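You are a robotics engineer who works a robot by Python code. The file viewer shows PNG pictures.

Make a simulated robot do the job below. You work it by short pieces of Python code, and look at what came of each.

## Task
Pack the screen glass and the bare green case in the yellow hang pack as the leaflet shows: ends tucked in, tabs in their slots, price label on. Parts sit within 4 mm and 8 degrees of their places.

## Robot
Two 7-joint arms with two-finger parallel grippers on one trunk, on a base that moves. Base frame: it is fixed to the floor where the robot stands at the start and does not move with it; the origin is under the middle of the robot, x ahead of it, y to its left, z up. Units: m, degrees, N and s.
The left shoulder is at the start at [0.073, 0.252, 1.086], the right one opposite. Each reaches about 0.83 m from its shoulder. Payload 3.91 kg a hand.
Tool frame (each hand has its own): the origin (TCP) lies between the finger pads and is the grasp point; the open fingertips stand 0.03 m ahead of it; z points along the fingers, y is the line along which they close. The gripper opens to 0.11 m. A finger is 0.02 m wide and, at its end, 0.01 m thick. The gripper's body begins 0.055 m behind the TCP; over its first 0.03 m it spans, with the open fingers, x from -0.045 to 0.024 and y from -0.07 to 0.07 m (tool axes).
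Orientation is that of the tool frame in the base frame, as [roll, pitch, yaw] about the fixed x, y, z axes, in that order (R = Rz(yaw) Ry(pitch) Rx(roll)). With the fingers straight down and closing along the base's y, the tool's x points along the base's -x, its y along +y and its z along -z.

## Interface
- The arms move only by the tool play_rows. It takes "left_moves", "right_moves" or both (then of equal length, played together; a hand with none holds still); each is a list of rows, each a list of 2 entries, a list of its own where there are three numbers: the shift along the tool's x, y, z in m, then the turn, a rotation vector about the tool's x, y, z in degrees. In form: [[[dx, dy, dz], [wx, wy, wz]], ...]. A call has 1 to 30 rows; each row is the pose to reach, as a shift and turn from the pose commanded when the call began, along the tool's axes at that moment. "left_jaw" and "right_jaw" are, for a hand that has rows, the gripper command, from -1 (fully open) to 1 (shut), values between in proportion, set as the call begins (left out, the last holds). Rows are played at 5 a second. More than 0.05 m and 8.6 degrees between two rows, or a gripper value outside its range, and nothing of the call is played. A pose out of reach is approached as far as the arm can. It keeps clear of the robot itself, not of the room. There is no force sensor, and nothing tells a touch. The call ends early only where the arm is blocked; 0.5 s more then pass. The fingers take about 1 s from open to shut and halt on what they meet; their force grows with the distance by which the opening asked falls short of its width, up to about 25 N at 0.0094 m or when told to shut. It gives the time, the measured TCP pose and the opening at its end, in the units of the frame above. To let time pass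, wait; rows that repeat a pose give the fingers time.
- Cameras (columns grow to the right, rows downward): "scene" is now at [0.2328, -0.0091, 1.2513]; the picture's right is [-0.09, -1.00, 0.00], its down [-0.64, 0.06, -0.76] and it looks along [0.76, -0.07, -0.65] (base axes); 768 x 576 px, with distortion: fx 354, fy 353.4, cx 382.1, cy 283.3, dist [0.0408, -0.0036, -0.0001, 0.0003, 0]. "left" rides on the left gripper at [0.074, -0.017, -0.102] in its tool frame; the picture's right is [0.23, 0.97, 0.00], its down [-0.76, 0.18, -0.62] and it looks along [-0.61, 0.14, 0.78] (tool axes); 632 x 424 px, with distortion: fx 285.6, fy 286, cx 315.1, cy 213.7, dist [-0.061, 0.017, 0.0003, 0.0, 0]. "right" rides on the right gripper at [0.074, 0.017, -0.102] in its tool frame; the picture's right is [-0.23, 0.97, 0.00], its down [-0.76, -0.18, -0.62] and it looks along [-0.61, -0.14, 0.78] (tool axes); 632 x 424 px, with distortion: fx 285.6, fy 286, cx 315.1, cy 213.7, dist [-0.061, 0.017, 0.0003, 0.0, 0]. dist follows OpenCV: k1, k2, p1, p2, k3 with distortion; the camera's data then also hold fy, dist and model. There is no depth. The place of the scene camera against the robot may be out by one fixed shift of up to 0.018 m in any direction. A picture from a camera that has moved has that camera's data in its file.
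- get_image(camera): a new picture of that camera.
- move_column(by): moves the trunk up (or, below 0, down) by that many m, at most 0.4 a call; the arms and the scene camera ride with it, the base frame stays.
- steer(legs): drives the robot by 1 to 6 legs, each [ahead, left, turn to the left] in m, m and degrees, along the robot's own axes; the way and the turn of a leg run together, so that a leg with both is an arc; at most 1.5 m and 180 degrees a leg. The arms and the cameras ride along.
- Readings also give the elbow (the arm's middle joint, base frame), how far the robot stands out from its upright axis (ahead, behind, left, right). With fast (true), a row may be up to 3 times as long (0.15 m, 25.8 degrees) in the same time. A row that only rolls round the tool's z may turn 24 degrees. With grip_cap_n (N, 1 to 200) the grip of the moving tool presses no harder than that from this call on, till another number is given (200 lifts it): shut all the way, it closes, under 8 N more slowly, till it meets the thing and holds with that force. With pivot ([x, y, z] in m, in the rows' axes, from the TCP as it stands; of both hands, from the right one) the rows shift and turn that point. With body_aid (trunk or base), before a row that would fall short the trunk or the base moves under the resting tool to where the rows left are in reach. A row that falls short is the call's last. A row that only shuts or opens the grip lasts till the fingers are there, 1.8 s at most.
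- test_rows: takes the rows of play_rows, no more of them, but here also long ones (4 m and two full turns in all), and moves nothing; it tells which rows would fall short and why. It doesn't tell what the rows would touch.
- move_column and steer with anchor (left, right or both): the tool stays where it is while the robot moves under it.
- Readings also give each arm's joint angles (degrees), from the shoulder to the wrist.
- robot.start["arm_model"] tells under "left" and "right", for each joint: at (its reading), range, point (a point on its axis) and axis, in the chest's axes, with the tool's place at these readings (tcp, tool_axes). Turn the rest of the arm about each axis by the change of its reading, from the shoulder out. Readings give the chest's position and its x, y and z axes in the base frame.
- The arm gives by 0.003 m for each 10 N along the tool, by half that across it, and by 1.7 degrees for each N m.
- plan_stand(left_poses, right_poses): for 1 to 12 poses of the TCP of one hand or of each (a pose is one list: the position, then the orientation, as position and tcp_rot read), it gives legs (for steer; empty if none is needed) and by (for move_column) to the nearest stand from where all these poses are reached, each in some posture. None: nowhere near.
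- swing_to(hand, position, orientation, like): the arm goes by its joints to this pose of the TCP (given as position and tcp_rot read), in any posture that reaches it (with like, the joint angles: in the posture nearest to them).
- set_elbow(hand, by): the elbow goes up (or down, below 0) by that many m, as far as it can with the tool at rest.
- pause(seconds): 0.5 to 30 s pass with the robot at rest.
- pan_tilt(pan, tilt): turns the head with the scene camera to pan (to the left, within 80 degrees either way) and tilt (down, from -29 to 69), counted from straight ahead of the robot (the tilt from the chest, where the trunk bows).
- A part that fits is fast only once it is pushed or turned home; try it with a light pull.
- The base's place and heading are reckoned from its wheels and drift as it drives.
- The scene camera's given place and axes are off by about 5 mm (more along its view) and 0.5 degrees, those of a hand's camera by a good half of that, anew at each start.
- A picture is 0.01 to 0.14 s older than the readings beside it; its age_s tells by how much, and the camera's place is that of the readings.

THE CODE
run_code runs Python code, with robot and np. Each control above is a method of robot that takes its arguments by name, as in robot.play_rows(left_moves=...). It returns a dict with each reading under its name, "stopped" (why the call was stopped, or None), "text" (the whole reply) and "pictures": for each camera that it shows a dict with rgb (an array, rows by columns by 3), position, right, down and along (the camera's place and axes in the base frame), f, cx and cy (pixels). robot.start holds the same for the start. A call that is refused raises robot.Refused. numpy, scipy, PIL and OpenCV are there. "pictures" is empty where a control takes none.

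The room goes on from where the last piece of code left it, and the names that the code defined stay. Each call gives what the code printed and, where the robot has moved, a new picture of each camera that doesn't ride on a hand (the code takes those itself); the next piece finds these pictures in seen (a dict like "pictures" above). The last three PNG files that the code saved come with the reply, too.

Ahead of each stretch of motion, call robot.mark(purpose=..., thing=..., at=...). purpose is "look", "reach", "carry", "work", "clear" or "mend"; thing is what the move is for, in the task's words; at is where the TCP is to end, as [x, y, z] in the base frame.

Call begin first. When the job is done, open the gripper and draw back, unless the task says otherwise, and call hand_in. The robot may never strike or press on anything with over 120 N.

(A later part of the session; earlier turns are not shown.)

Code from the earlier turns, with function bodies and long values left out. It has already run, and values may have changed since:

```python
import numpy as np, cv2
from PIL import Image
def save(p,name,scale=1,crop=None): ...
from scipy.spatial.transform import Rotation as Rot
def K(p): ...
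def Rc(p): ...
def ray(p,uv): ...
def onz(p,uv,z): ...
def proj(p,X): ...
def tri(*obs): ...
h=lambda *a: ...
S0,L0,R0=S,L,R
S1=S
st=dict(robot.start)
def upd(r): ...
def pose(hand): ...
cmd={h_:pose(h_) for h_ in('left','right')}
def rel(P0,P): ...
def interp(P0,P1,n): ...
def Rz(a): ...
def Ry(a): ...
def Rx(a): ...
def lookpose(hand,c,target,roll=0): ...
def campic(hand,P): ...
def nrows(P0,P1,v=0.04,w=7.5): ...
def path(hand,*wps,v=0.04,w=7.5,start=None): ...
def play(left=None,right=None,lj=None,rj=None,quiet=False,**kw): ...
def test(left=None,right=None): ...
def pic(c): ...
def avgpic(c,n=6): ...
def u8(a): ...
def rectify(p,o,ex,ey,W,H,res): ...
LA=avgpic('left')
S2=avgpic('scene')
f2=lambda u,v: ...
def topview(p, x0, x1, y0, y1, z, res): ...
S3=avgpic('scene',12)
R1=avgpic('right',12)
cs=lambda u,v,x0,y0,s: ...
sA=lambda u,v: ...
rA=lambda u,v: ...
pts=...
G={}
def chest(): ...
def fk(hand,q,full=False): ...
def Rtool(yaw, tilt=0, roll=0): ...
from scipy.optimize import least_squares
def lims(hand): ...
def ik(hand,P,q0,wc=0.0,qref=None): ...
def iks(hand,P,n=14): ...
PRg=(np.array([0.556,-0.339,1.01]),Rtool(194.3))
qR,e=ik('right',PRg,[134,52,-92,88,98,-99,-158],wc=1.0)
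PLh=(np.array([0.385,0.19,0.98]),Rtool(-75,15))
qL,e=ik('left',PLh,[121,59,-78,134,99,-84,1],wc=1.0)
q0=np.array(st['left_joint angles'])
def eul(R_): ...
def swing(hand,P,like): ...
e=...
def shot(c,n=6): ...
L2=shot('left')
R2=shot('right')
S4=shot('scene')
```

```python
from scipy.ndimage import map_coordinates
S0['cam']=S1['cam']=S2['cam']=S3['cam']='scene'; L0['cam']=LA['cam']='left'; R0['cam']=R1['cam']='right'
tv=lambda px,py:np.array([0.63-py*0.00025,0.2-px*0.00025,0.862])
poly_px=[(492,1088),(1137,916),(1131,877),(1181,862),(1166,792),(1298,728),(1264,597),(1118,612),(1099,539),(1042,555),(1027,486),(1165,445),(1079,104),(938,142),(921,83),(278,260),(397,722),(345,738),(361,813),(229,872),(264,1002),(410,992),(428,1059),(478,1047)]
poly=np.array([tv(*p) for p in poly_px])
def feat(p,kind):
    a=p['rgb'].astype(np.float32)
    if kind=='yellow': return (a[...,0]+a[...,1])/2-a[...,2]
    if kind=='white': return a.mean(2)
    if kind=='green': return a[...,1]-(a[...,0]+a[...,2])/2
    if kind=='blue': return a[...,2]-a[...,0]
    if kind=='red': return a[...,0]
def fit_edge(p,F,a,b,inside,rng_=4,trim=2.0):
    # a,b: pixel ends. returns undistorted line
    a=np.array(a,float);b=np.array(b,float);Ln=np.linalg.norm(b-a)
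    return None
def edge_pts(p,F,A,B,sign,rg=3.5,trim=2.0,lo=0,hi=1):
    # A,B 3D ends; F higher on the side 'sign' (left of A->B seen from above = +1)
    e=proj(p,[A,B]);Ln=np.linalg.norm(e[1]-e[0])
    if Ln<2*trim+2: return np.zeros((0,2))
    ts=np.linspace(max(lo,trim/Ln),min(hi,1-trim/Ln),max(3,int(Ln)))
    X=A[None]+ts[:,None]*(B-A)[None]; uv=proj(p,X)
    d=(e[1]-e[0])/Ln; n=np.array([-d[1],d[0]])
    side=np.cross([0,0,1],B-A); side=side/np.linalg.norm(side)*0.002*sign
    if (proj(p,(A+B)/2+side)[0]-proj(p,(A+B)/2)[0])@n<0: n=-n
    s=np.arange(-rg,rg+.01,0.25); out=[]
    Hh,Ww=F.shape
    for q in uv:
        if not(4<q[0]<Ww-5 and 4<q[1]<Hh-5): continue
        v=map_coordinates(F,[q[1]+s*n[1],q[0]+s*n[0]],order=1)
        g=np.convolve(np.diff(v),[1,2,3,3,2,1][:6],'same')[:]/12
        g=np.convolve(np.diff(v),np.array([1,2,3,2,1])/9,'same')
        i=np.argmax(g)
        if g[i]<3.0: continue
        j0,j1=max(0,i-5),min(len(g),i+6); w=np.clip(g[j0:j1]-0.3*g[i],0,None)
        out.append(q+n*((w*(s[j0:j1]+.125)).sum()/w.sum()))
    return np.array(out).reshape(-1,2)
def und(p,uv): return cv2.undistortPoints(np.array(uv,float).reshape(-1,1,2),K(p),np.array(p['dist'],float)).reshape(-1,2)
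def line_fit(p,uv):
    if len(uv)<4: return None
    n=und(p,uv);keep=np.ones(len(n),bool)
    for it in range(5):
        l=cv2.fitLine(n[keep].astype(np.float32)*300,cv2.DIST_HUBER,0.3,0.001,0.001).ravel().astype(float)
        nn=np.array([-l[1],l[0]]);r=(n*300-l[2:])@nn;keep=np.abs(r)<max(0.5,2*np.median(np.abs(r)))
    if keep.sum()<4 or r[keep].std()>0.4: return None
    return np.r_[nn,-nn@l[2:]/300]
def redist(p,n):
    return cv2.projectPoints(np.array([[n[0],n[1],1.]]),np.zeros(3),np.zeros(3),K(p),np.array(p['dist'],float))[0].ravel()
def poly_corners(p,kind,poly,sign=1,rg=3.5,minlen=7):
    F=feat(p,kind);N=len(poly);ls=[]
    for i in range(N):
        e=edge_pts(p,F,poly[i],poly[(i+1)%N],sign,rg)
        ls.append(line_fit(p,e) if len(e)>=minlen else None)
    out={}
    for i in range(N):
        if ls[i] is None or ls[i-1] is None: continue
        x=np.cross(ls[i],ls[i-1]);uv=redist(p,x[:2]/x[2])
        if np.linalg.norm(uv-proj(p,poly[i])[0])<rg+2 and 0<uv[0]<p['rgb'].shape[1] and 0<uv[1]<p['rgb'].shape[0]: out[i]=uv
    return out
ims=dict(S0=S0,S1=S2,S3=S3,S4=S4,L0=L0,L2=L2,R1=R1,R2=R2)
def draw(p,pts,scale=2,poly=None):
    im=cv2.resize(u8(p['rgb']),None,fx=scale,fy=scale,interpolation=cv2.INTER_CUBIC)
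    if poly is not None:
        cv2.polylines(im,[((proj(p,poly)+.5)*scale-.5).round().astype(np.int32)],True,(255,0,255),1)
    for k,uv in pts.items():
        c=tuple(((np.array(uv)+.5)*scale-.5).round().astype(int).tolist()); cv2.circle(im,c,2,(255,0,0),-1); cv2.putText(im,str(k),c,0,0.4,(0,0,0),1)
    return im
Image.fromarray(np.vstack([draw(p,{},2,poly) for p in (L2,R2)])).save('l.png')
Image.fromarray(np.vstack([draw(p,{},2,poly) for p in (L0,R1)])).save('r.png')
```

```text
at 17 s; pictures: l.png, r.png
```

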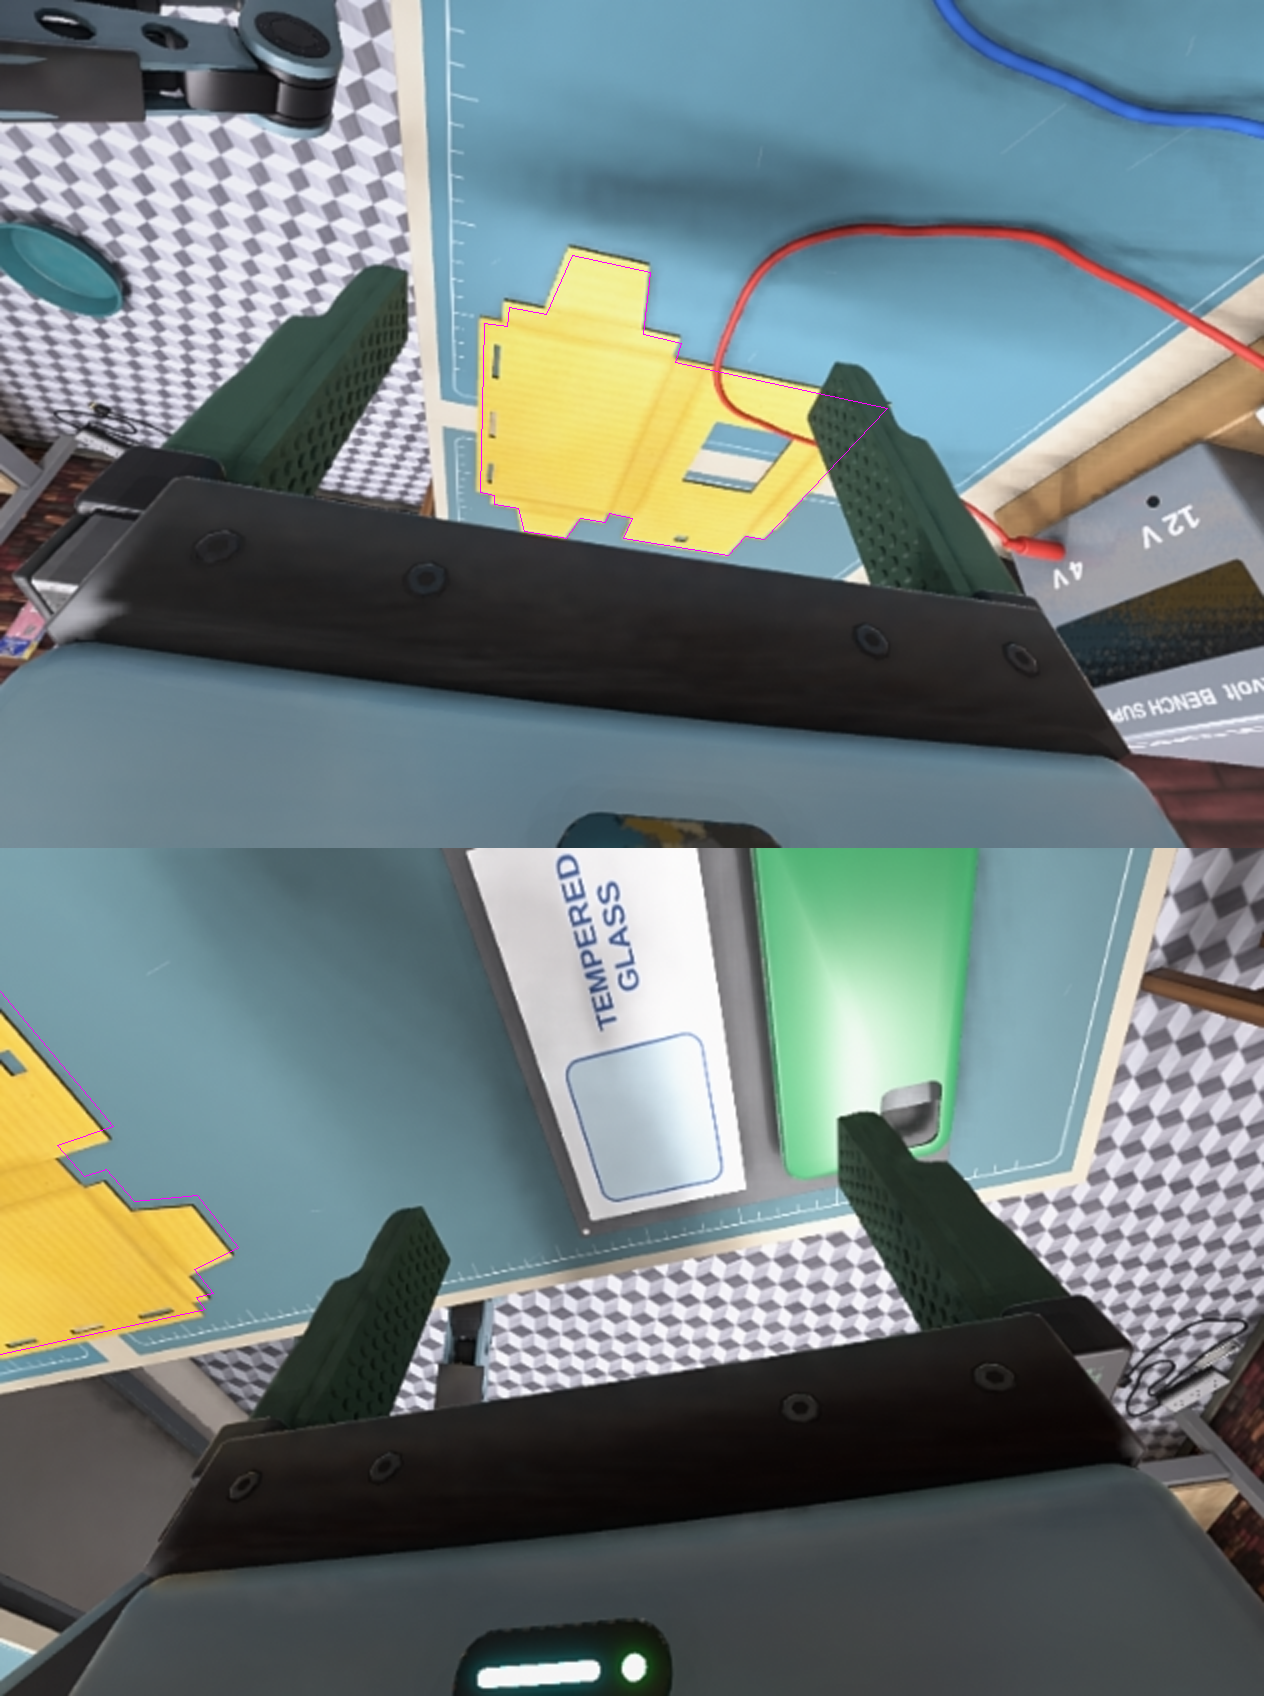

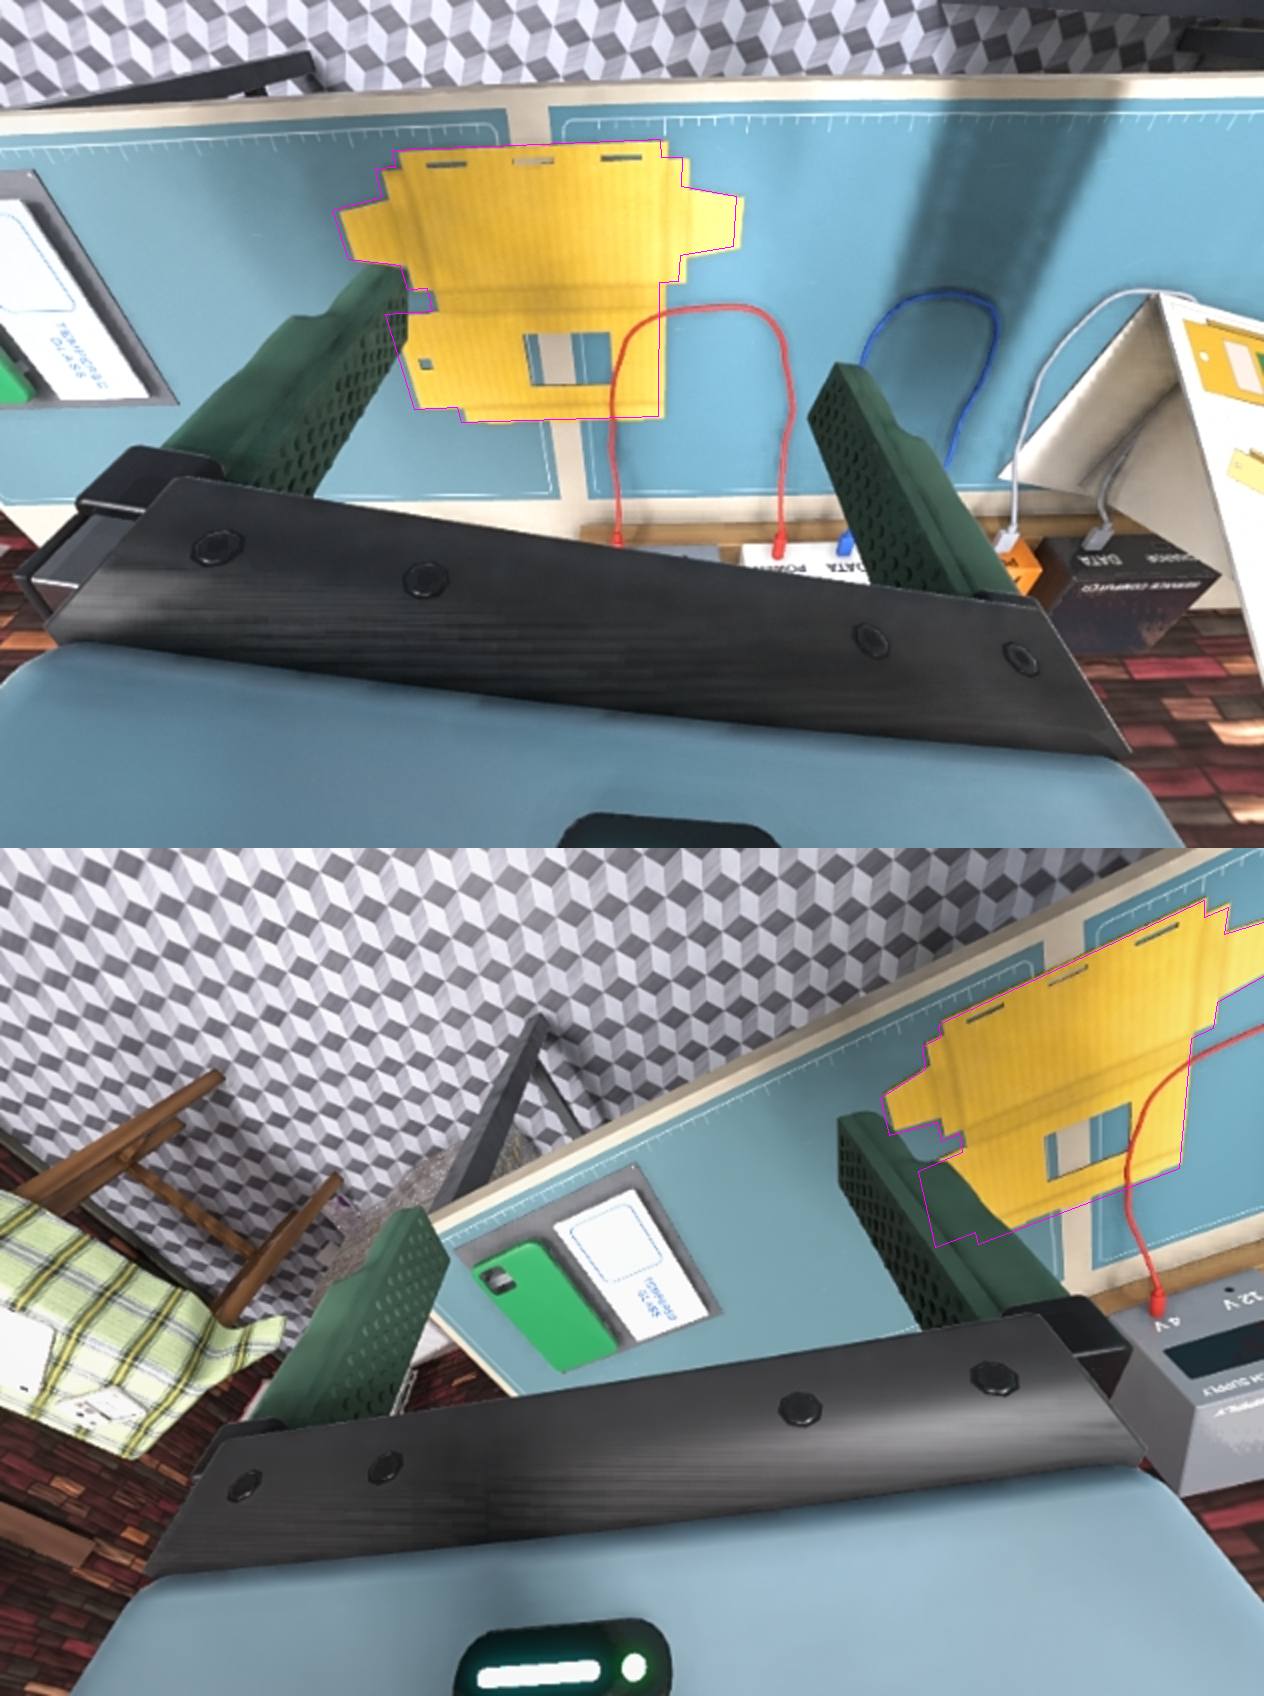

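```python
U=np.array([np.sin(np.radians(14.8)),-np.cos(np.radians(14.8)),0]);V=np.array([-U[1],U[0],0]);Z=np.array([0,0,1.])
CAL={'scene':np.zeros(9),'left':np.zeros(9),'right':np.zeros(9)}
def cor(p,cal=None):
    c=(cal or CAL)[p['cam']];M=Rc(p);M2=M@Rot.from_rotvec(c[3:6]).as_matrix()
    d=dict(p);d.update(position=np.array(p['position'])+M@c[:3]+c[6:9],right=M2[:,0],down=M2[:,1],along=M2[:,2]);return d
PT={('b',i):poly[i].copy() for i in range(len(poly))}
for k,uv in dict(ml_nr=(697,838),mr_nl=(746,818),ml_fr=(563,451),mr_fl=(596,442),mr_fr=(1163,293),mr_nr=(1494,516)).items(): PT[('m',k)]=onz(S3,[h(*uv)],0.861)[0]
for k in('g_nl','g_nr','g_fr','g_fl'): PT[('g',k)]=G[k].copy()
OBS={}
def add(im,key,uv): OBS[(im,key)]=np.array(uv,float)
for im,d in dict(S3={0:(553,855),1:(845,738),5:(893,657),6:(867,617),11:(819,577),12:(768,494),15:(490,558),19:(436,770),20:(443,830)},
  L2={0:(479,318),1:(477,491),12:(727,555),11:(623,538),19:(650,264),20:(568,247)},
  R2={1:(204,467),5:(233,406),6:(192,357),11:(110,292)},
  L0={0:(667,142),1:(400,152),5:(340,211),15:(664,417),12:(421,408)},
  R1={0:(1205,49),1:(943,168),5:(885,245),15:(1181,315)},
  S0={0:(558,1033),1:(876,909),5:(924,824),15:(521,695)}).items():
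    for i,uv in d.items(): add(im,('b',i),h(*uv))
for k in('g_nl','g_nr','g_fr','g_fl'):
    add('S3',('g',k),sA(*pts[k][0]));add('R1',('g',k),rA(*pts[k][1]))
add('R2',('g','g_nl'),h(590,371));add('R2',('g','g_nr'),h(745,341));add('R2',('g','g_fl'),h(466,3))
def fproj(p,X):
    c=(X-p['position'])@Rc(p);x=c[:,0]/c[:,2];y=c[:,1]/c[:,2];r2=x*x+y*y;k1,k2,p1,p2,k3=p['dist'];f=1+k1*r2+k2*r2*r2
    return np.c_[(x*f+2*p1*x*y+p2*(r2+2*x*x))*p['f']+p['cx'],(y*f+p1*(r2+2*y*y)+2*p2*x*y)*p['fy']+p['cy']]
def BA(sig=0.4,verbose=True,flat=True):
    cnt={}
    for (im,k) in OBS: cnt[k]=cnt.get(k,0)+1
    keys=[k for k in PT if cnt.get(k,0)>=2]; idx={k:i for i,k in enumerate(keys)}
    by={}
    for (im,k),uv in OBS.items():
        if k in idx: by.setdefault(im,[]).append((idx[k],uv,k))
    names=list(by)
    arr={im:(np.array([a[0] for a in v]),np.array([a[1] for a in v])) for im,v in by.items()}
    bi=[idx[k] for k in keys if k[0]=='b']; mi=[idx[k] for k in keys if k[0]=='m']; gi=[idx[k] for k in keys if k[0]=='g']
    def unpack(x): return {'scene':x[:9],'left':np.r_[x[9:15],0,0,0],'right':np.r_[x[15:21],0,0,0]},x[21:21+3*len(keys)].reshape(-1,3),x[21+3*len(keys):].reshape(-1,6)
    def res(x,split=False):
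        cal,X,D=unpack(x);out=[]
        for j,im in enumerate(names):
            p=cor(ims[im],cal);M=Rot.from_rotvec(D[j,3:]).as_matrix()@Rc(p)
            p.update(position=p['position']+D[j,:3],right=M[:,0],down=M[:,1],along=M[:,2])
            out.append((fproj(p,X[arr[im][0]])-arr[im][1]))
        if split: return out
        out=[o.ravel()/sig for o in out]
        out+=[x[:3]/0.004,x[3:6]/0.007,x[6:9]/0.008,x[9:12]/0.0025,x[12:15]/0.005,x[15:18]/0.0025,x[18:21]/0.005,D[:,:3].ravel()/0.0003,D[:,3:].ravel()/0.0012]
        if flat:
            for ii in(bi,mi,gi):
                if len(ii)>1: out.append((X[ii,2]-X[ii,2].mean())/0.0004)
        return np.concatenate(out)
    x0=np.r_[CAL['scene'],CAL['left'][:6],CAL['right'][:6],np.array([PT[k] for k in keys]).ravel(),np.zeros(6*len(names))]
    s=least_squares(res,x0,loss='soft_l1',f_scale=2.0,x_scale=0.001)
    cal,X,D=unpack(s.x);CAL.update(cal)
    for k in keys: PT[k]=X[idx[k]]
    if verbose:
        for im,o in zip(names,res(s.x,True)): print(im,len(o),np.sqrt((o**2).mean()).round(2),np.abs(o).max().round(2),end=' | ')
        print()
        for c in CAL: print(c,(CAL[c][:3]*1000).round(1),np.degrees(CAL[c][3:6]).round(2),(CAL[c][6:]*1000).round(1))
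        cov=np.linalg.pinv(s.jac.T@s.jac); sd=np.sqrt(np.diag(cov))[21:21+3*len(keys)].reshape(-1,3)
        for nm,ii in(('b',bi),('m',mi),('g',gi)):
            if ii: print(nm,'z',X[ii,2].mean().round(4),'sd',(sd[ii].mean(0)*1000).round(2))
BA(sig=0.7)
def corner_obs(p,kind,C,d1,d2,L1=0.04,L2=0.04,rg=2.5):
    # convex corner C, edges run along d1,d2 (ccw order: d1 then d2), F high inside
    F=feat(p,kind)
    l1=line_fit(p,edge_pts(p,F,C,C+d1*L1,1,rg));l2=line_fit(p,edge_pts(p,F,C+d2*L2,C,1,rg))
    if l1 is None or l2 is None: return None
    x=np.cross(l1,l2);uv=redist(p,x[:2]/x[2])
    return uv if np.linalg.norm(uv-proj(p,C)[0])<rg+1 else None
def observe(im,rg=2.5):
    p=cor(ims[im])
    for k in [k for k in OBS if k[0]==im]: del OBS[k]
    pl=np.array([PT[('b',i)] for i in range(24)])
    for i,uv in poly_corners(p,'yellow',pl,1,rg,minlen=5).items():
        if i not in(14,15) : add(im,('b',i),uv)
    pl=np.array([PT[('g',k)] for k in('g_nl','g_nr','g_fr','g_fl')])
    for i,uv in poly_corners(p,'white',pl,1,rg).items(): add(im,('g',('g_nl','g_nr','g_fr','g_fl')[i]),uv)
    for k,(d1,d2,a,b) in dict(ml_nr=(V,-U,0.018,0.08),mr_nl=(U,V,0.08,0.018),ml_fr=(-U,-V,.06,.06),mr_fl=(-V,U,.06,.06),mr_fr=(-U,-V,.06,.06),mr_nr=(V,-U,.06,.06)).items():
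        uv=corner_obs(p,'blue',PT[('m',k)],d1,d2,a,b,rg)
        if uv is not None: add(im,('m',k),uv)
pl0=np.array([onz(cor(S3),proj(S3,poly),PT[('b',0)][2])])[0]
for i in range(24): PT[('b',i)]=pl0[i]
for k,uv in dict(ml_nr=(697,838),mr_nl=(746,818),ml_fr=(563,451),mr_fl=(596,442),mr_fr=(1163,293),mr_nr=(1494,516)).items(): PT[('m',k)]=onz(cor(S3),[h(*uv)],pl0[0,2]-0.0015)[0]
for it in range(2):
    for im in ims: observe(im,3 if it==0 else 2.5)
    BA()
```

```text
S3 13 0.36 0.9 | L2 6 0.34 0.6 | R2 7 0.28 0.6 | L0 5 0.34 0.55 | R1 8 0.4 1.32 | S0 4 0.42 0.78 | 
scene [-1.5 -0.  -1.8] [-0.3  -0.13  0.04] [ 0.6  3.  -5. ]
left [ 0.8 -1.8  1.5] [ 0.29 -0.02  0.19] [0. 0. 0.]
right [ 1.6 -0.6 -3.5] [ 0.09 -0.08  0.18] [0. 0. 0.]
b z 0.8606 sd [1.   1.04 1.96]
g z 0.871 sd [1.14 0.92 2.16]
Traceback (most recent call last):
  File "code17", line 83, in <module>
    for im in ims: observe(im,3 if it==0 else 2.5)
                   ~~~~~~~^^^^^^^^^^^^^^^^^^^^^^^^
  File "code17", line 75, in observe
    for i,uv in poly_corners(p,'white',pl,1,rg).items(): add(im,('g',('g_nl','g_nr','g_fr','g_fl')[i]),uv)
                ~~~~~~~~~~~~^^^^^^^^^^^^^^^^^^^
  File "code16", line 53, in poly_corners
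    e=edge_pts(p,F,poly[i],poly[(i+1)%N],sign,rg)
  File "code16", line 22, in edge_pts
    ts=np.linspace(max(lo,trim/Ln),min(hi,1-trim/Ln),max(3,int(Ln)))
numpy._core._exceptions._ArrayMemoryError: Unable to allocate 46.5 PiB for an array with shape (6537425025112586,) and data type float64
at 17 s; pictures: none, as the robot has not moved
```

```python
_edge_pts=edge_pts
def edge_pts(p,F,A,B,sign,rg=3.5,trim=2.0,lo=0,hi=1):
    c=(np.array([A,B])-p['position'])@Rc(p)
    if (c[:,2]<0.02).any() or (np.abs(c[:,:2]/c[:,2:])>1.6).any(): return np.zeros((0,2))
    return _edge_pts(p,F,A,B,sign,rg,trim,lo,hi)
for it in range(2):
    for im in ims: observe(im,3 if it==0 else 2.5)
    BA()
for k in PT:
    if k[0]!='b': print(k,PT[k],sum(1 for o in OBS if o[1]==k))
```

```text
S0 31 0.09 0.25 | S3 31 0.09 0.24 | S4 30 0.09 0.3 | L0 28 0.13 0.35 | L2 20 0.15 0.42 | R1 24 0.17 0.66 | R2 15 0.16 0.55 | 
scene [-1.1  1.7 -4.2] [-0.51 -0.28  0.14] [ 4.7  1.3 -3.1]
left [ 2.1 -1.1  1.8] [ 0.31 -0.13  0.09] [0. 0. 0.]
right [ 1.8 -1.8 -3.8] [-0.09 -0.07  0.2 ] [0. 0. 0.]
b z 0.861 sd [0.61 0.61 1.81]
m z 0.8595 sd [1.16 0.96 1.86]
g z 0.8711 sd [0.79 0.64 1.89]
S0 31 0.09 0.29 | S1 2 0.07 0.11 | S3 31 0.1 0.25 | S4 30 0.1 0.33 | L0 28 0.13 0.43 | L2 20 0.13 0.36 | R1 24 0.19 0.75 | R2 15 0.24 0.83 | 
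scene [ 0.1  2.3 -5.5] [-0.53 -0.28  0.13] [ 6.4  2.3 -3.5]
left [ 2.1 -0.9  1.8] [ 0.33 -0.12  0.08] [0. 0. 0.]
right [ 1.8 -1.8 -3.8] [-0.1  -0.06  0.2 ] [0. 0. 0.]
b z 0.861 sd [0.61 0.6  1.81]
m z 0.8595 sd [1.15 0.95 1.86]
g z 0.8711 sd [0.78 0.64 1.88]
('m', 'ml_nr') [0.3531 0.0088 0.8595] 7
('m', 'mr_nl') [ 0.3595 -0.0156  0.8596] 7
('m', 'ml_fr') [0.6718 0.0916 0.8595] 5
('m', 'mr_fl') [0.6779 0.067  0.8596] 4
('m', 'mr_fr') [ 0.8201 -0.4818  0.8596] 2
('m', 'mr_nr') [ 0.5029 -0.56    0.8591] 0
('g', 'g_nl') [ 0.4756 -0.3218  0.8711] 5
('g', 'g_nr') [ 0.4952 -0.398   0.8713] 5
('g', 'g_fr') [ 0.6494 -0.3582  0.8711] 5
('g', 'g_fl') [ 0.6292 -0.2815  0.8711] 5
at 17 s; pictures: none, as the robot has not moved
```

```python
Bp=np.array([PT[('b',i)] for i in range(24)])
d=Bp[1]-Bp[0]; print('yaw',np.degrees(np.arctan2(d[0],-d[1])))
d2=(Bp[5]+Bp[6]-Bp[19]-Bp[20]); yawB=np.degrees(np.arctan2(d2[0],-d2[1]));print(yawB)
U=np.array([np.sin(np.radians(yawB)),-np.cos(np.radians(yawB)),0]);V=np.array([-U[1],U[0],0])
O=(Bp[5]+Bp[6]+Bp[19]+Bp[20])/4; print(O)
print(np.c_[np.arange(24),(Bp-O)@U*1000,(Bp-O)@V*1000,(Bp-O)[:,2]*1000].round(1))
def toolpts(p,X): return np.array(X)@p['tcp'][1].T+p['tcp'][0]
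def fingerdraw(p,g,s=8):
    pc=cor(p); im=cv2.resize(u8(255*(np.clip(p['rgb'],0,255)/255)**0.6),None,fx=s,fy=s,interpolation=cv2.INTER_CUBIC)
    for sg in(1,-1):
        for X in([[-.01,sg*g/2,0],[-.01,sg*g/2,.03],[.01,sg*g/2,.03],[.01,sg*g/2,0]],[[.01,sg*g/2,.03],[.01,sg*(g/2+.01),.03],[.01,sg*(g/2+.01),0.02]]):
            cv2.polylines(im,[((proj(pc,toolpts(p,X))+.5)*s-.5).round().astype(np.int32)],False,(255,0,255),1)
    return im
a=fingerdraw(L2,.1102);b=fingerdraw(R2,.11)
Image.fromarray(np.vstack([np.hstack([a[120*8:200*8,135*8:215*8],a[170*8:250*8,395*8:475*8]]),np.hstack([b[170*8:250*8,155*8:235*8],b[120*8:200*8,410*8:490*8]])])).save('t.png')
save(u8(S4['rgb']),'s.png',8,crop=(0,260,160,470))
```

```text
yaw 14.69959579273046
14.644876163287703
[0.427  0.0153 0.8611]
[[   0.   -83.9  -52.2    0.1]
 [   1.    84.1  -52.    -0.4]
 [   2.    83.6  -41.3   -0.1]
 [   3.    97.4  -41.6   -0. ]
 [   4.    97.4  -23.    -0.1]
 [   5.   133.4  -17.1   -0. ]
 [   6.   133.2   17.1    0. ]
 [   7.    97.3   23.    -0. ]
 [   8.    97.2   41.5   -0. ]
 [   9.    83.1   41.3   -0.1]
 [  10.    82.8   59.    -0.1]
 [  11.   119.    59.6    0. ]
 [  12.   119.   145.4    0. ]
 [  13.    83.2  146.2   -0.2]
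 [  14.    82.5  160.3   -0.5]
 [  15.   -82.5  158.7   -0.5]
 [  16.   -83.    41.6   -0.1]
 [  17.   -97.2   41.7   -0.1]
 [  18.   -97.3   23.2   -0.1]
 [  19.  -133.2   17.2    0. ]
 [  20.  -133.3  -17.2   -0. ]
 [  21.   -97.2  -23.2   -0.2]
 [  22.   -97.4  -41.7    0.1]
 [  23.   -83.5  -41.6   -0.5]]
at 17 s; pictures: t.png, s.png
```

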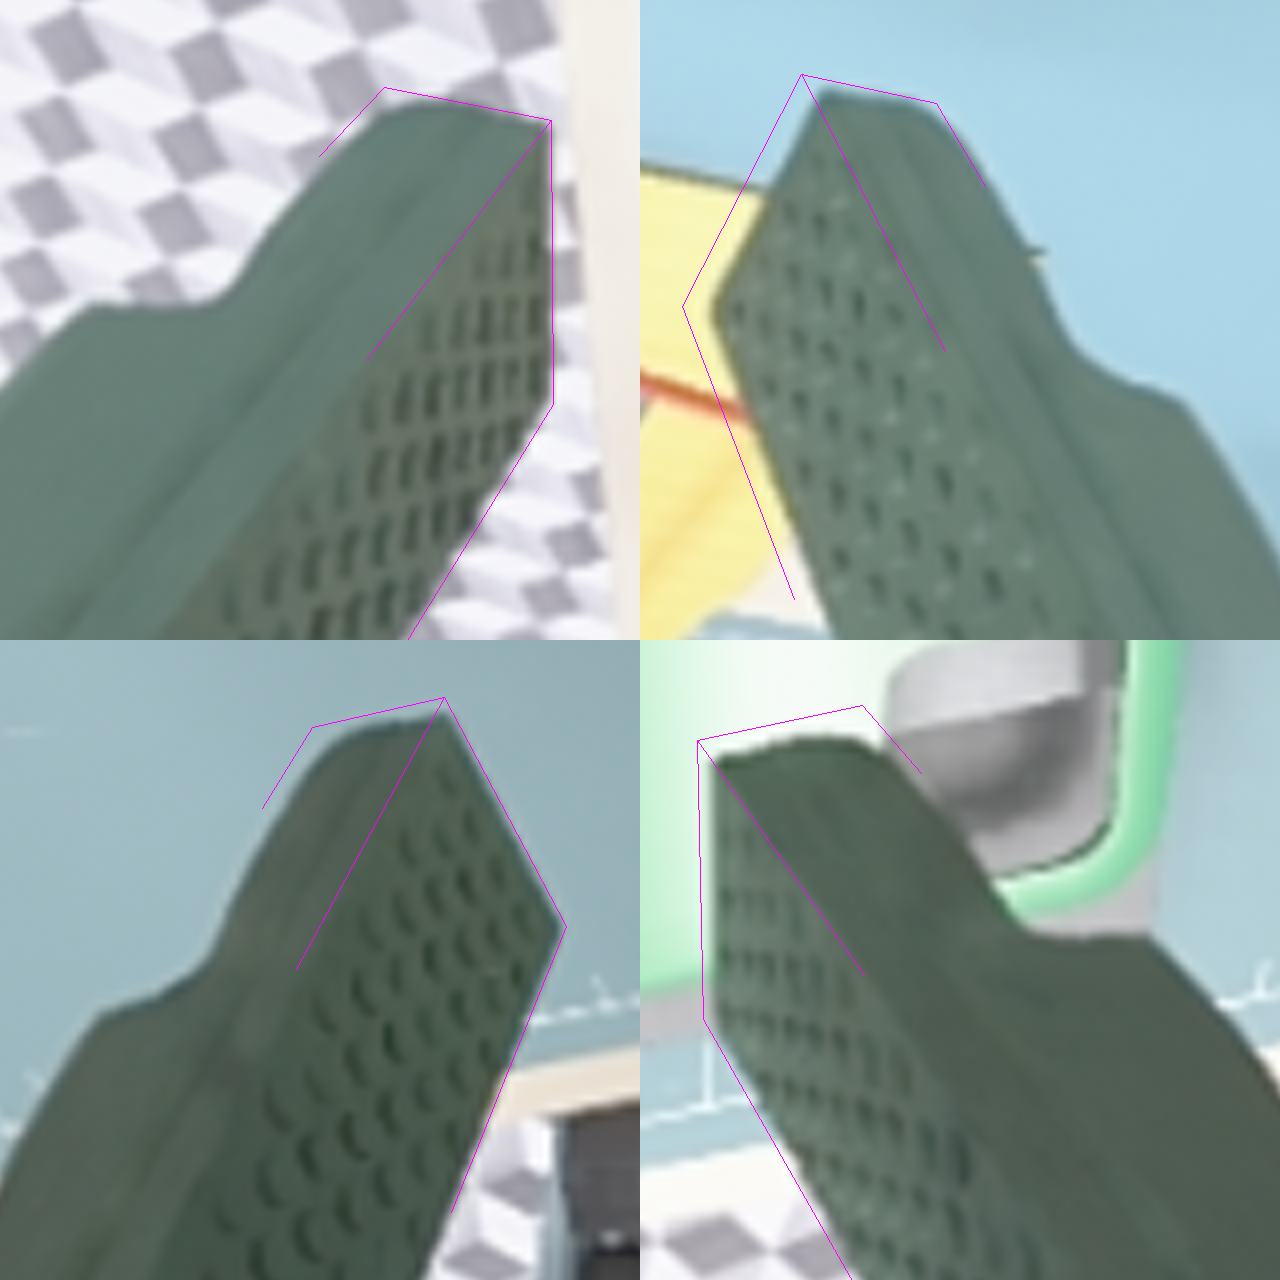

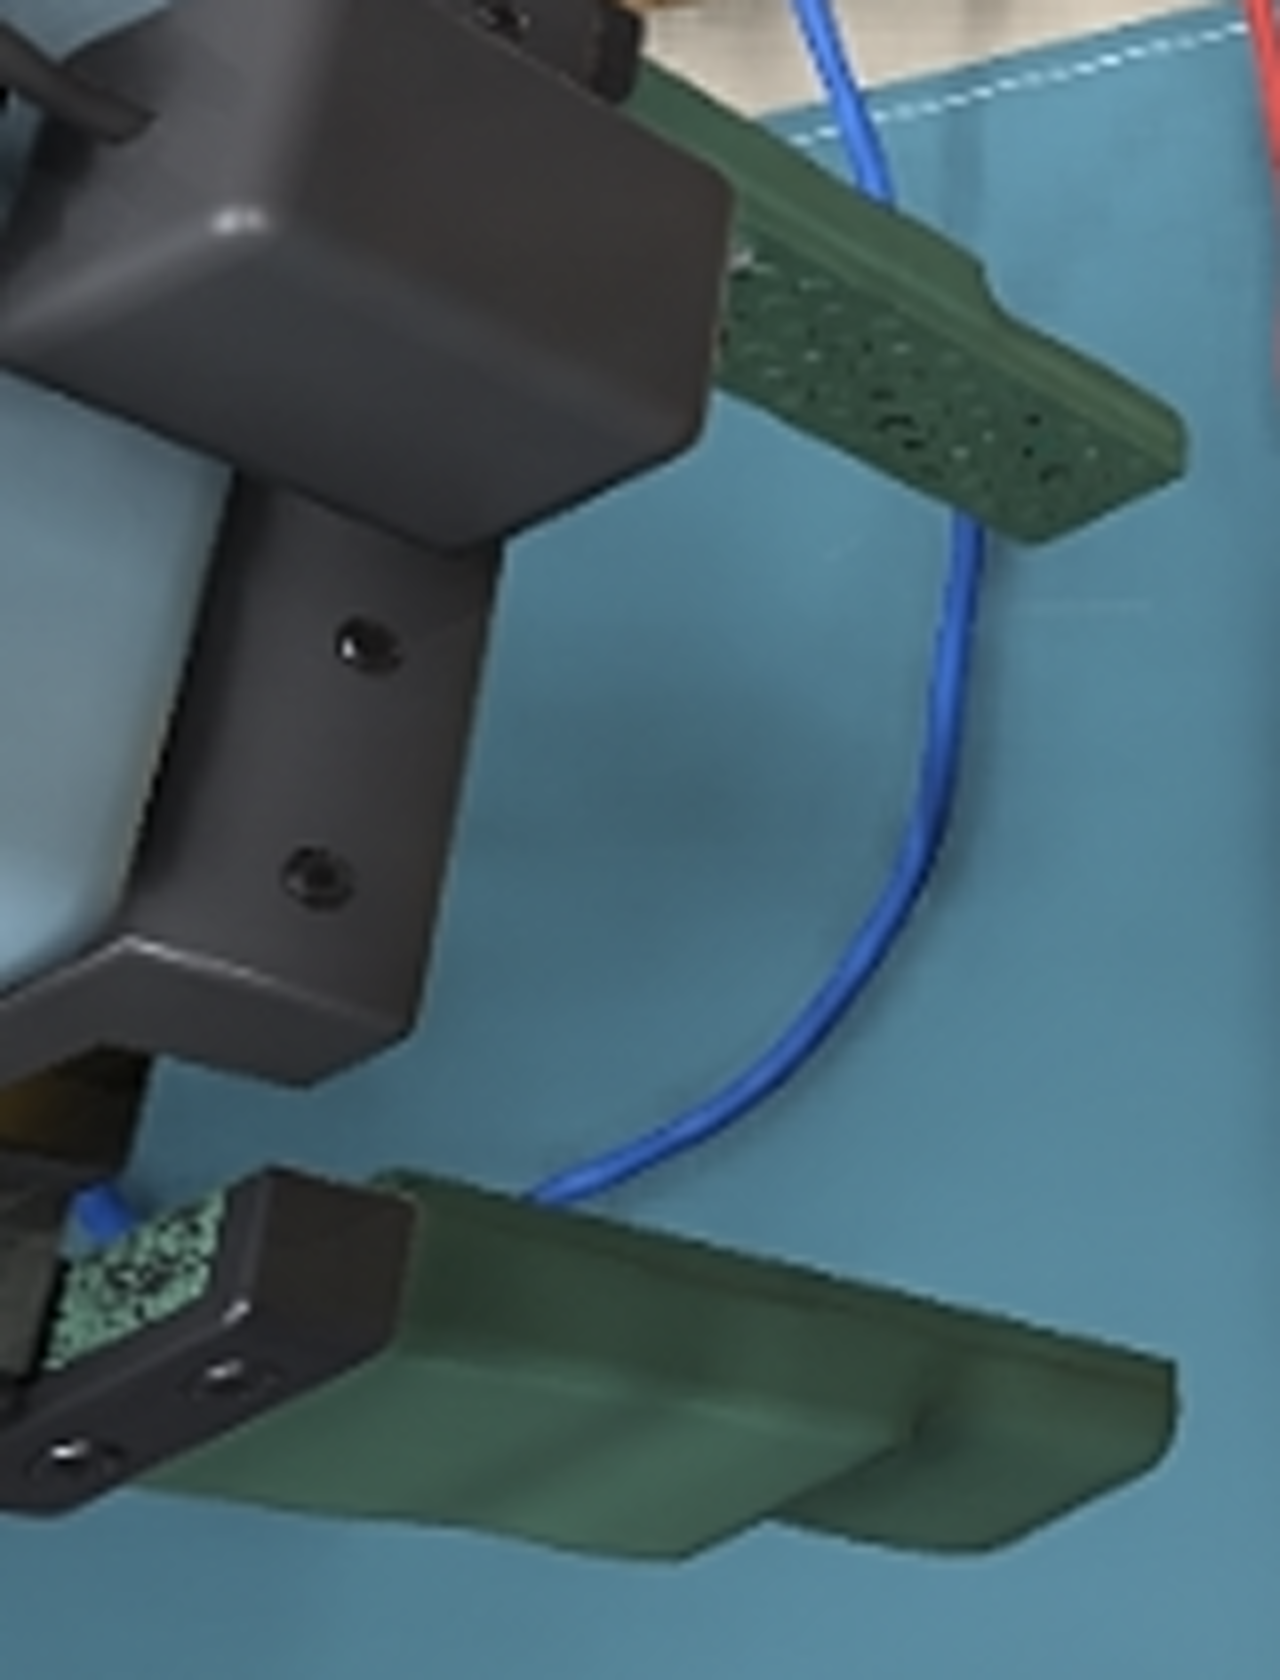

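```python
ZT=0.8595
def uvview(p,u0,u1,v0,v1,z,res,O_=None,grid=0.01):
    O_=O if O_ is None else O_
    o=np.array([O_[0],O_[1],z])+U*u0+V*v1
    im=rectify(cor(p),o,U,-V,u1-u0,v1-v0,res).copy()
    if grid:
        for u in np.arange(np.ceil(u0/grid),u1/grid)*grid:
            x=int((u-u0)/res); cv2.line(im,(x,0),(x,8),(0,0,0),1)
            if round(u/grid)%2==0: cv2.putText(im,str(int(round(u*1000))),(x-10,20),0,0.4,(0,0,0),1)
        for v in np.arange(np.ceil(v0/grid),v1/grid)*grid:
            y=int((v1-v)/res); cv2.line(im,(0,y),(8,y),(0,0,0),1)
            if round(v/grid)%2==0: cv2.putText(im,str(int(round(v*1000))),(10,y+4),0,0.4,(0,0,0),1)
    return im
Gc=np.mean([PT[('g',k)] for k in('g_nl','g_nr','g_fr','g_fl')],0); print(Gc)
save(uvview(S4,-0.14,0.14,-0.07,0.17,0.861,0.0002),'s.png')
save(np.hstack([uvview(p,-0.06,0.16,-0.1,0.1,0.879,0.00033,Gc) for p in(R2,S3)]),'r.png')
# camera hole corners of the case for its height
for z in(0.878,0.880,0.882):
    a=uvview(R2,0.09,0.15,-0.09,-0.03,z,0.0002,Gc);b=uvview(S3,0.09,0.15,-0.09,-0.03,z,0.0002,Gc);c=uvview(R1,0.09,0.15,-0.09,-0.03,z,0.0002,Gc)
    row=np.hstack([a,b,c,u8(a*.5+b*.5)]); rows=row if z==0.878 else np.vstack([rows,row])
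save(rows,'t.png')
```

```text
[ 0.5624 -0.3399  0.8711]
at 17 s; pictures: s.png, r.png, t.png
```

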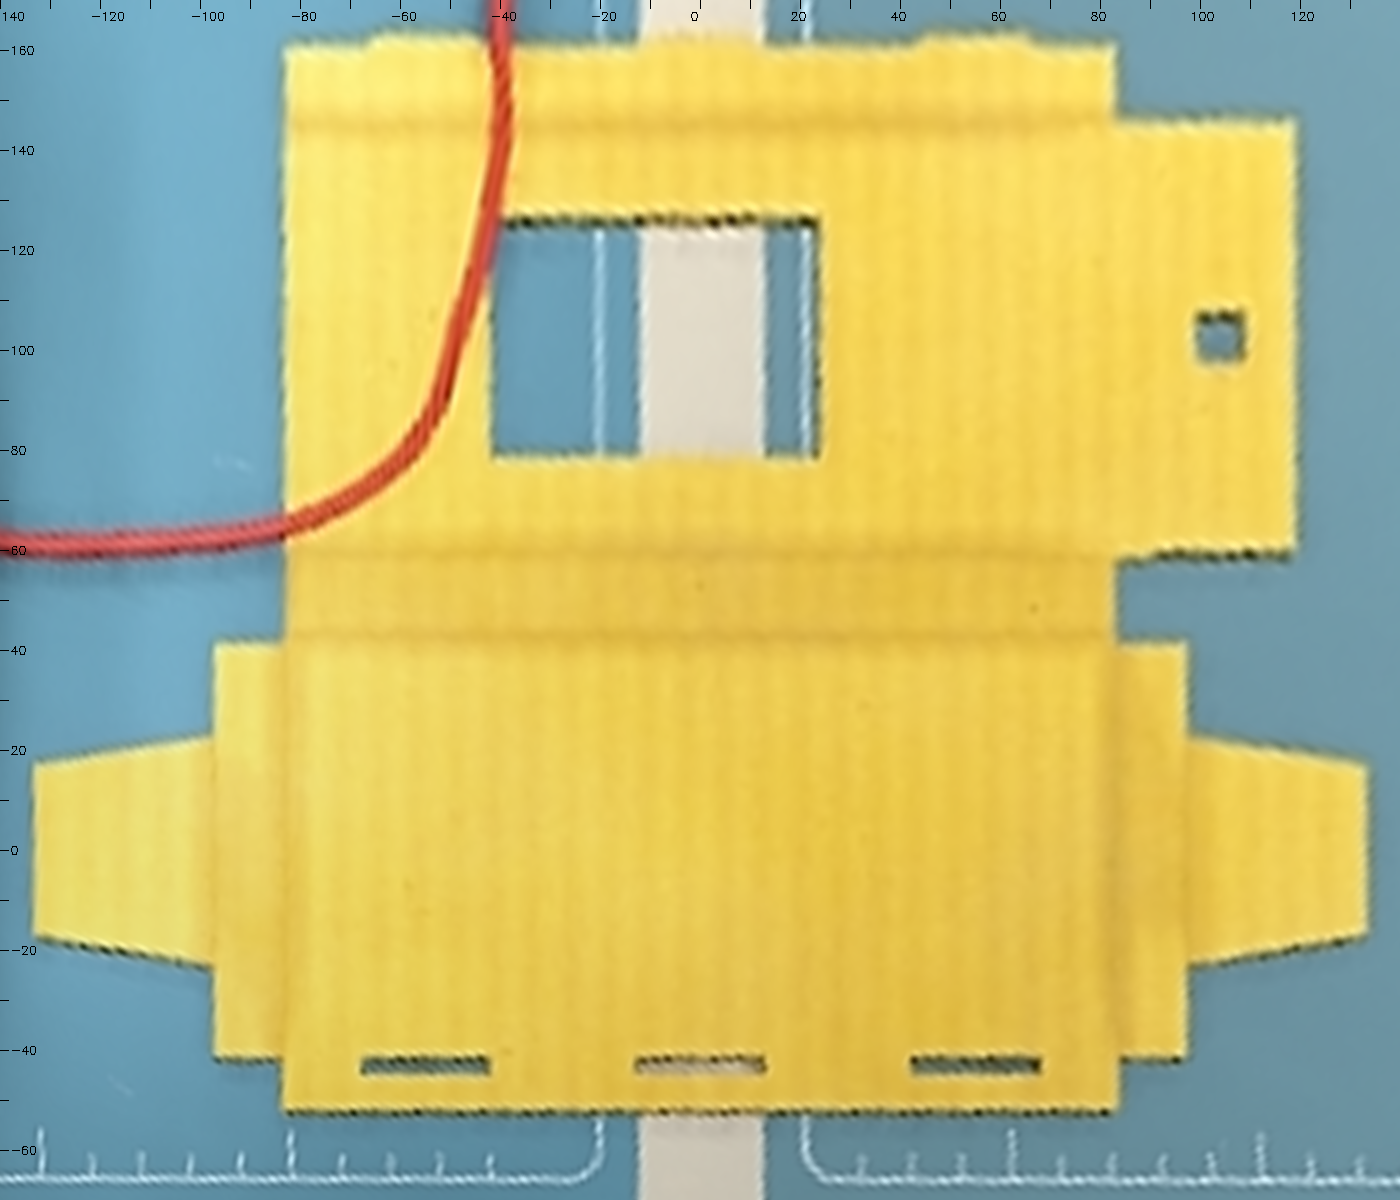

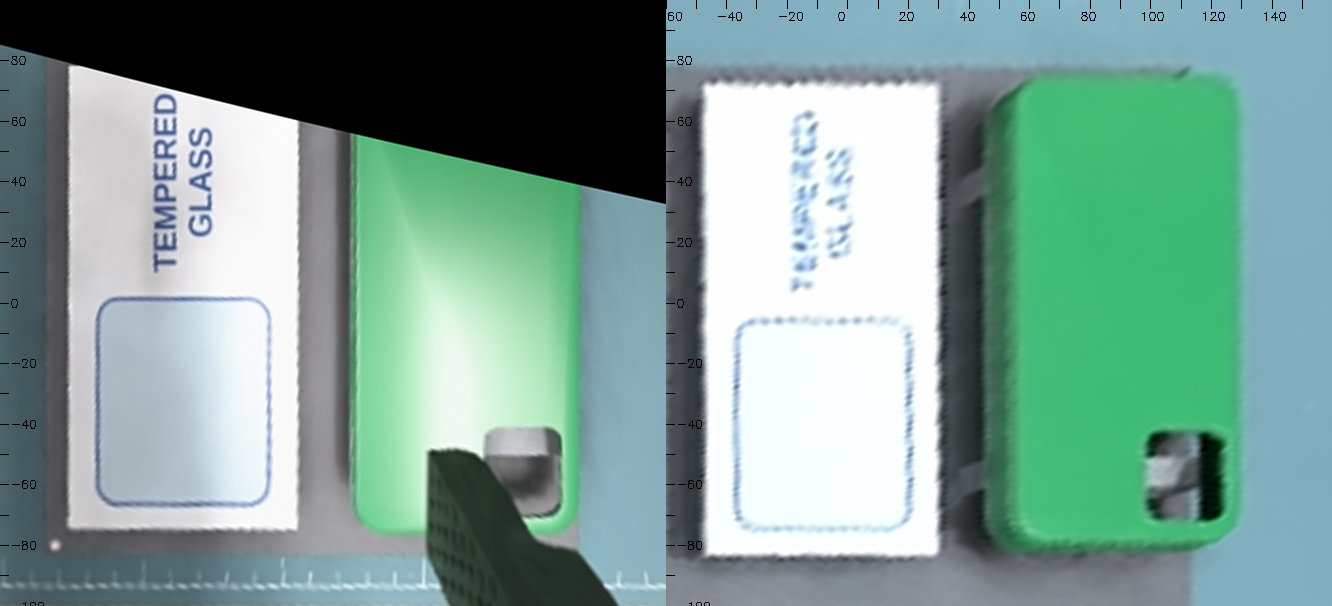

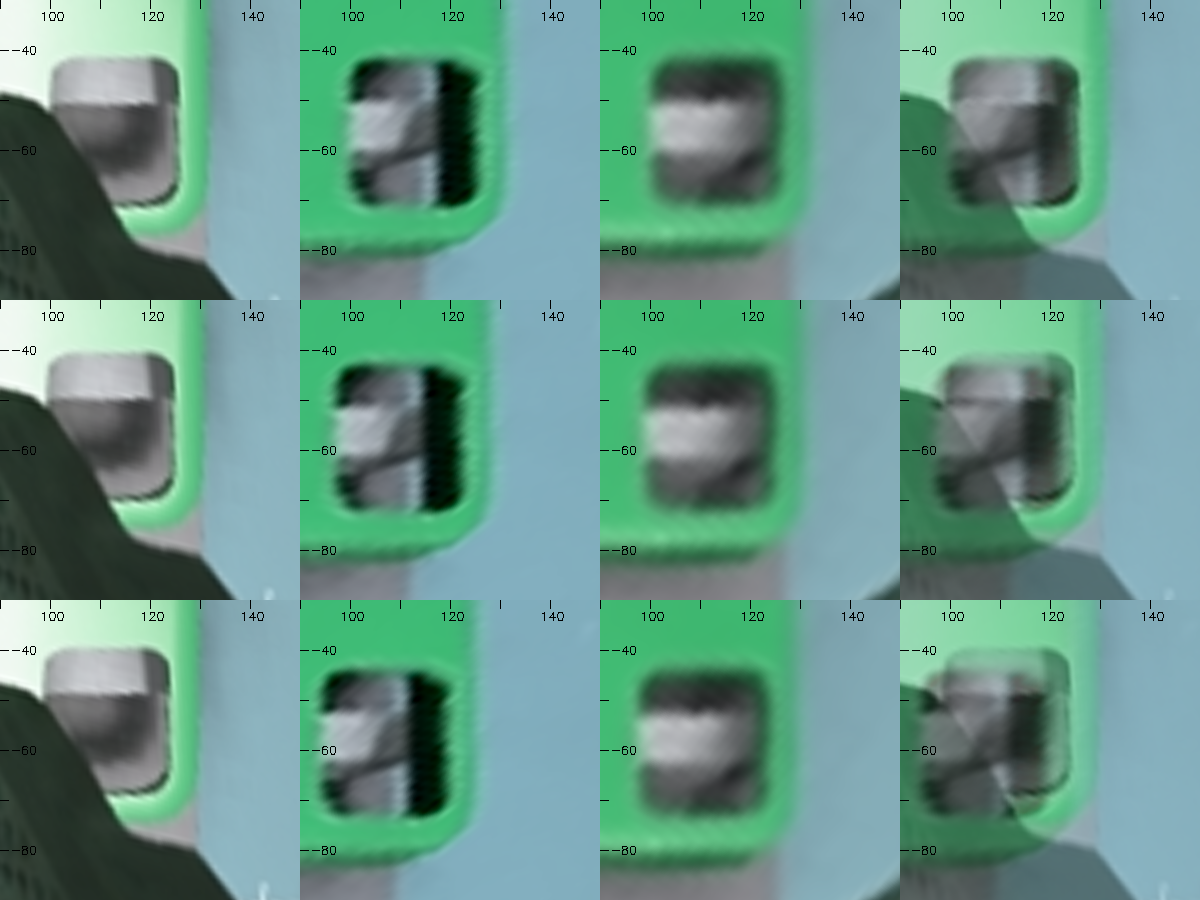

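```python
jaw=lambda g: float(np.clip(1-2*g/0.11,-1,1))
yawG=14.6
Pg=(np.array([Gc[0],Gc[1],0.8955]),Rtool(180+yawG))
Pg1=(Pg[0]+[0,0,0.03],Pg[1])
robot.mark(purpose='reach',thing='screen glass',at=Pg[0].tolist())
play(right=path('right',Pg1,v=0.025),rj=jaw(0.087))
R3=shot('right');S5=shot('scene')
im=draw(cor(R3),{},2,np.array([PT[('g',k)] for k in('g_nl','g_nr','g_fr','g_fl')]))
save(im,'r.png'); save(u8(S5['rgb']),'s.png',5,crop=(480,130,730,320))
```

```text
right pos [ 0.5623 -0.3384  0.9263] err mm [-0.1  1.5  0.8] rot err [ 0.1 -0.2  0.1] gap 0.0868 q [127.5, 52.4, -97.2, 89.1, 94.5, -88.5, -158.2]
at 18 s; pictures: scene, r.png, s.png
```

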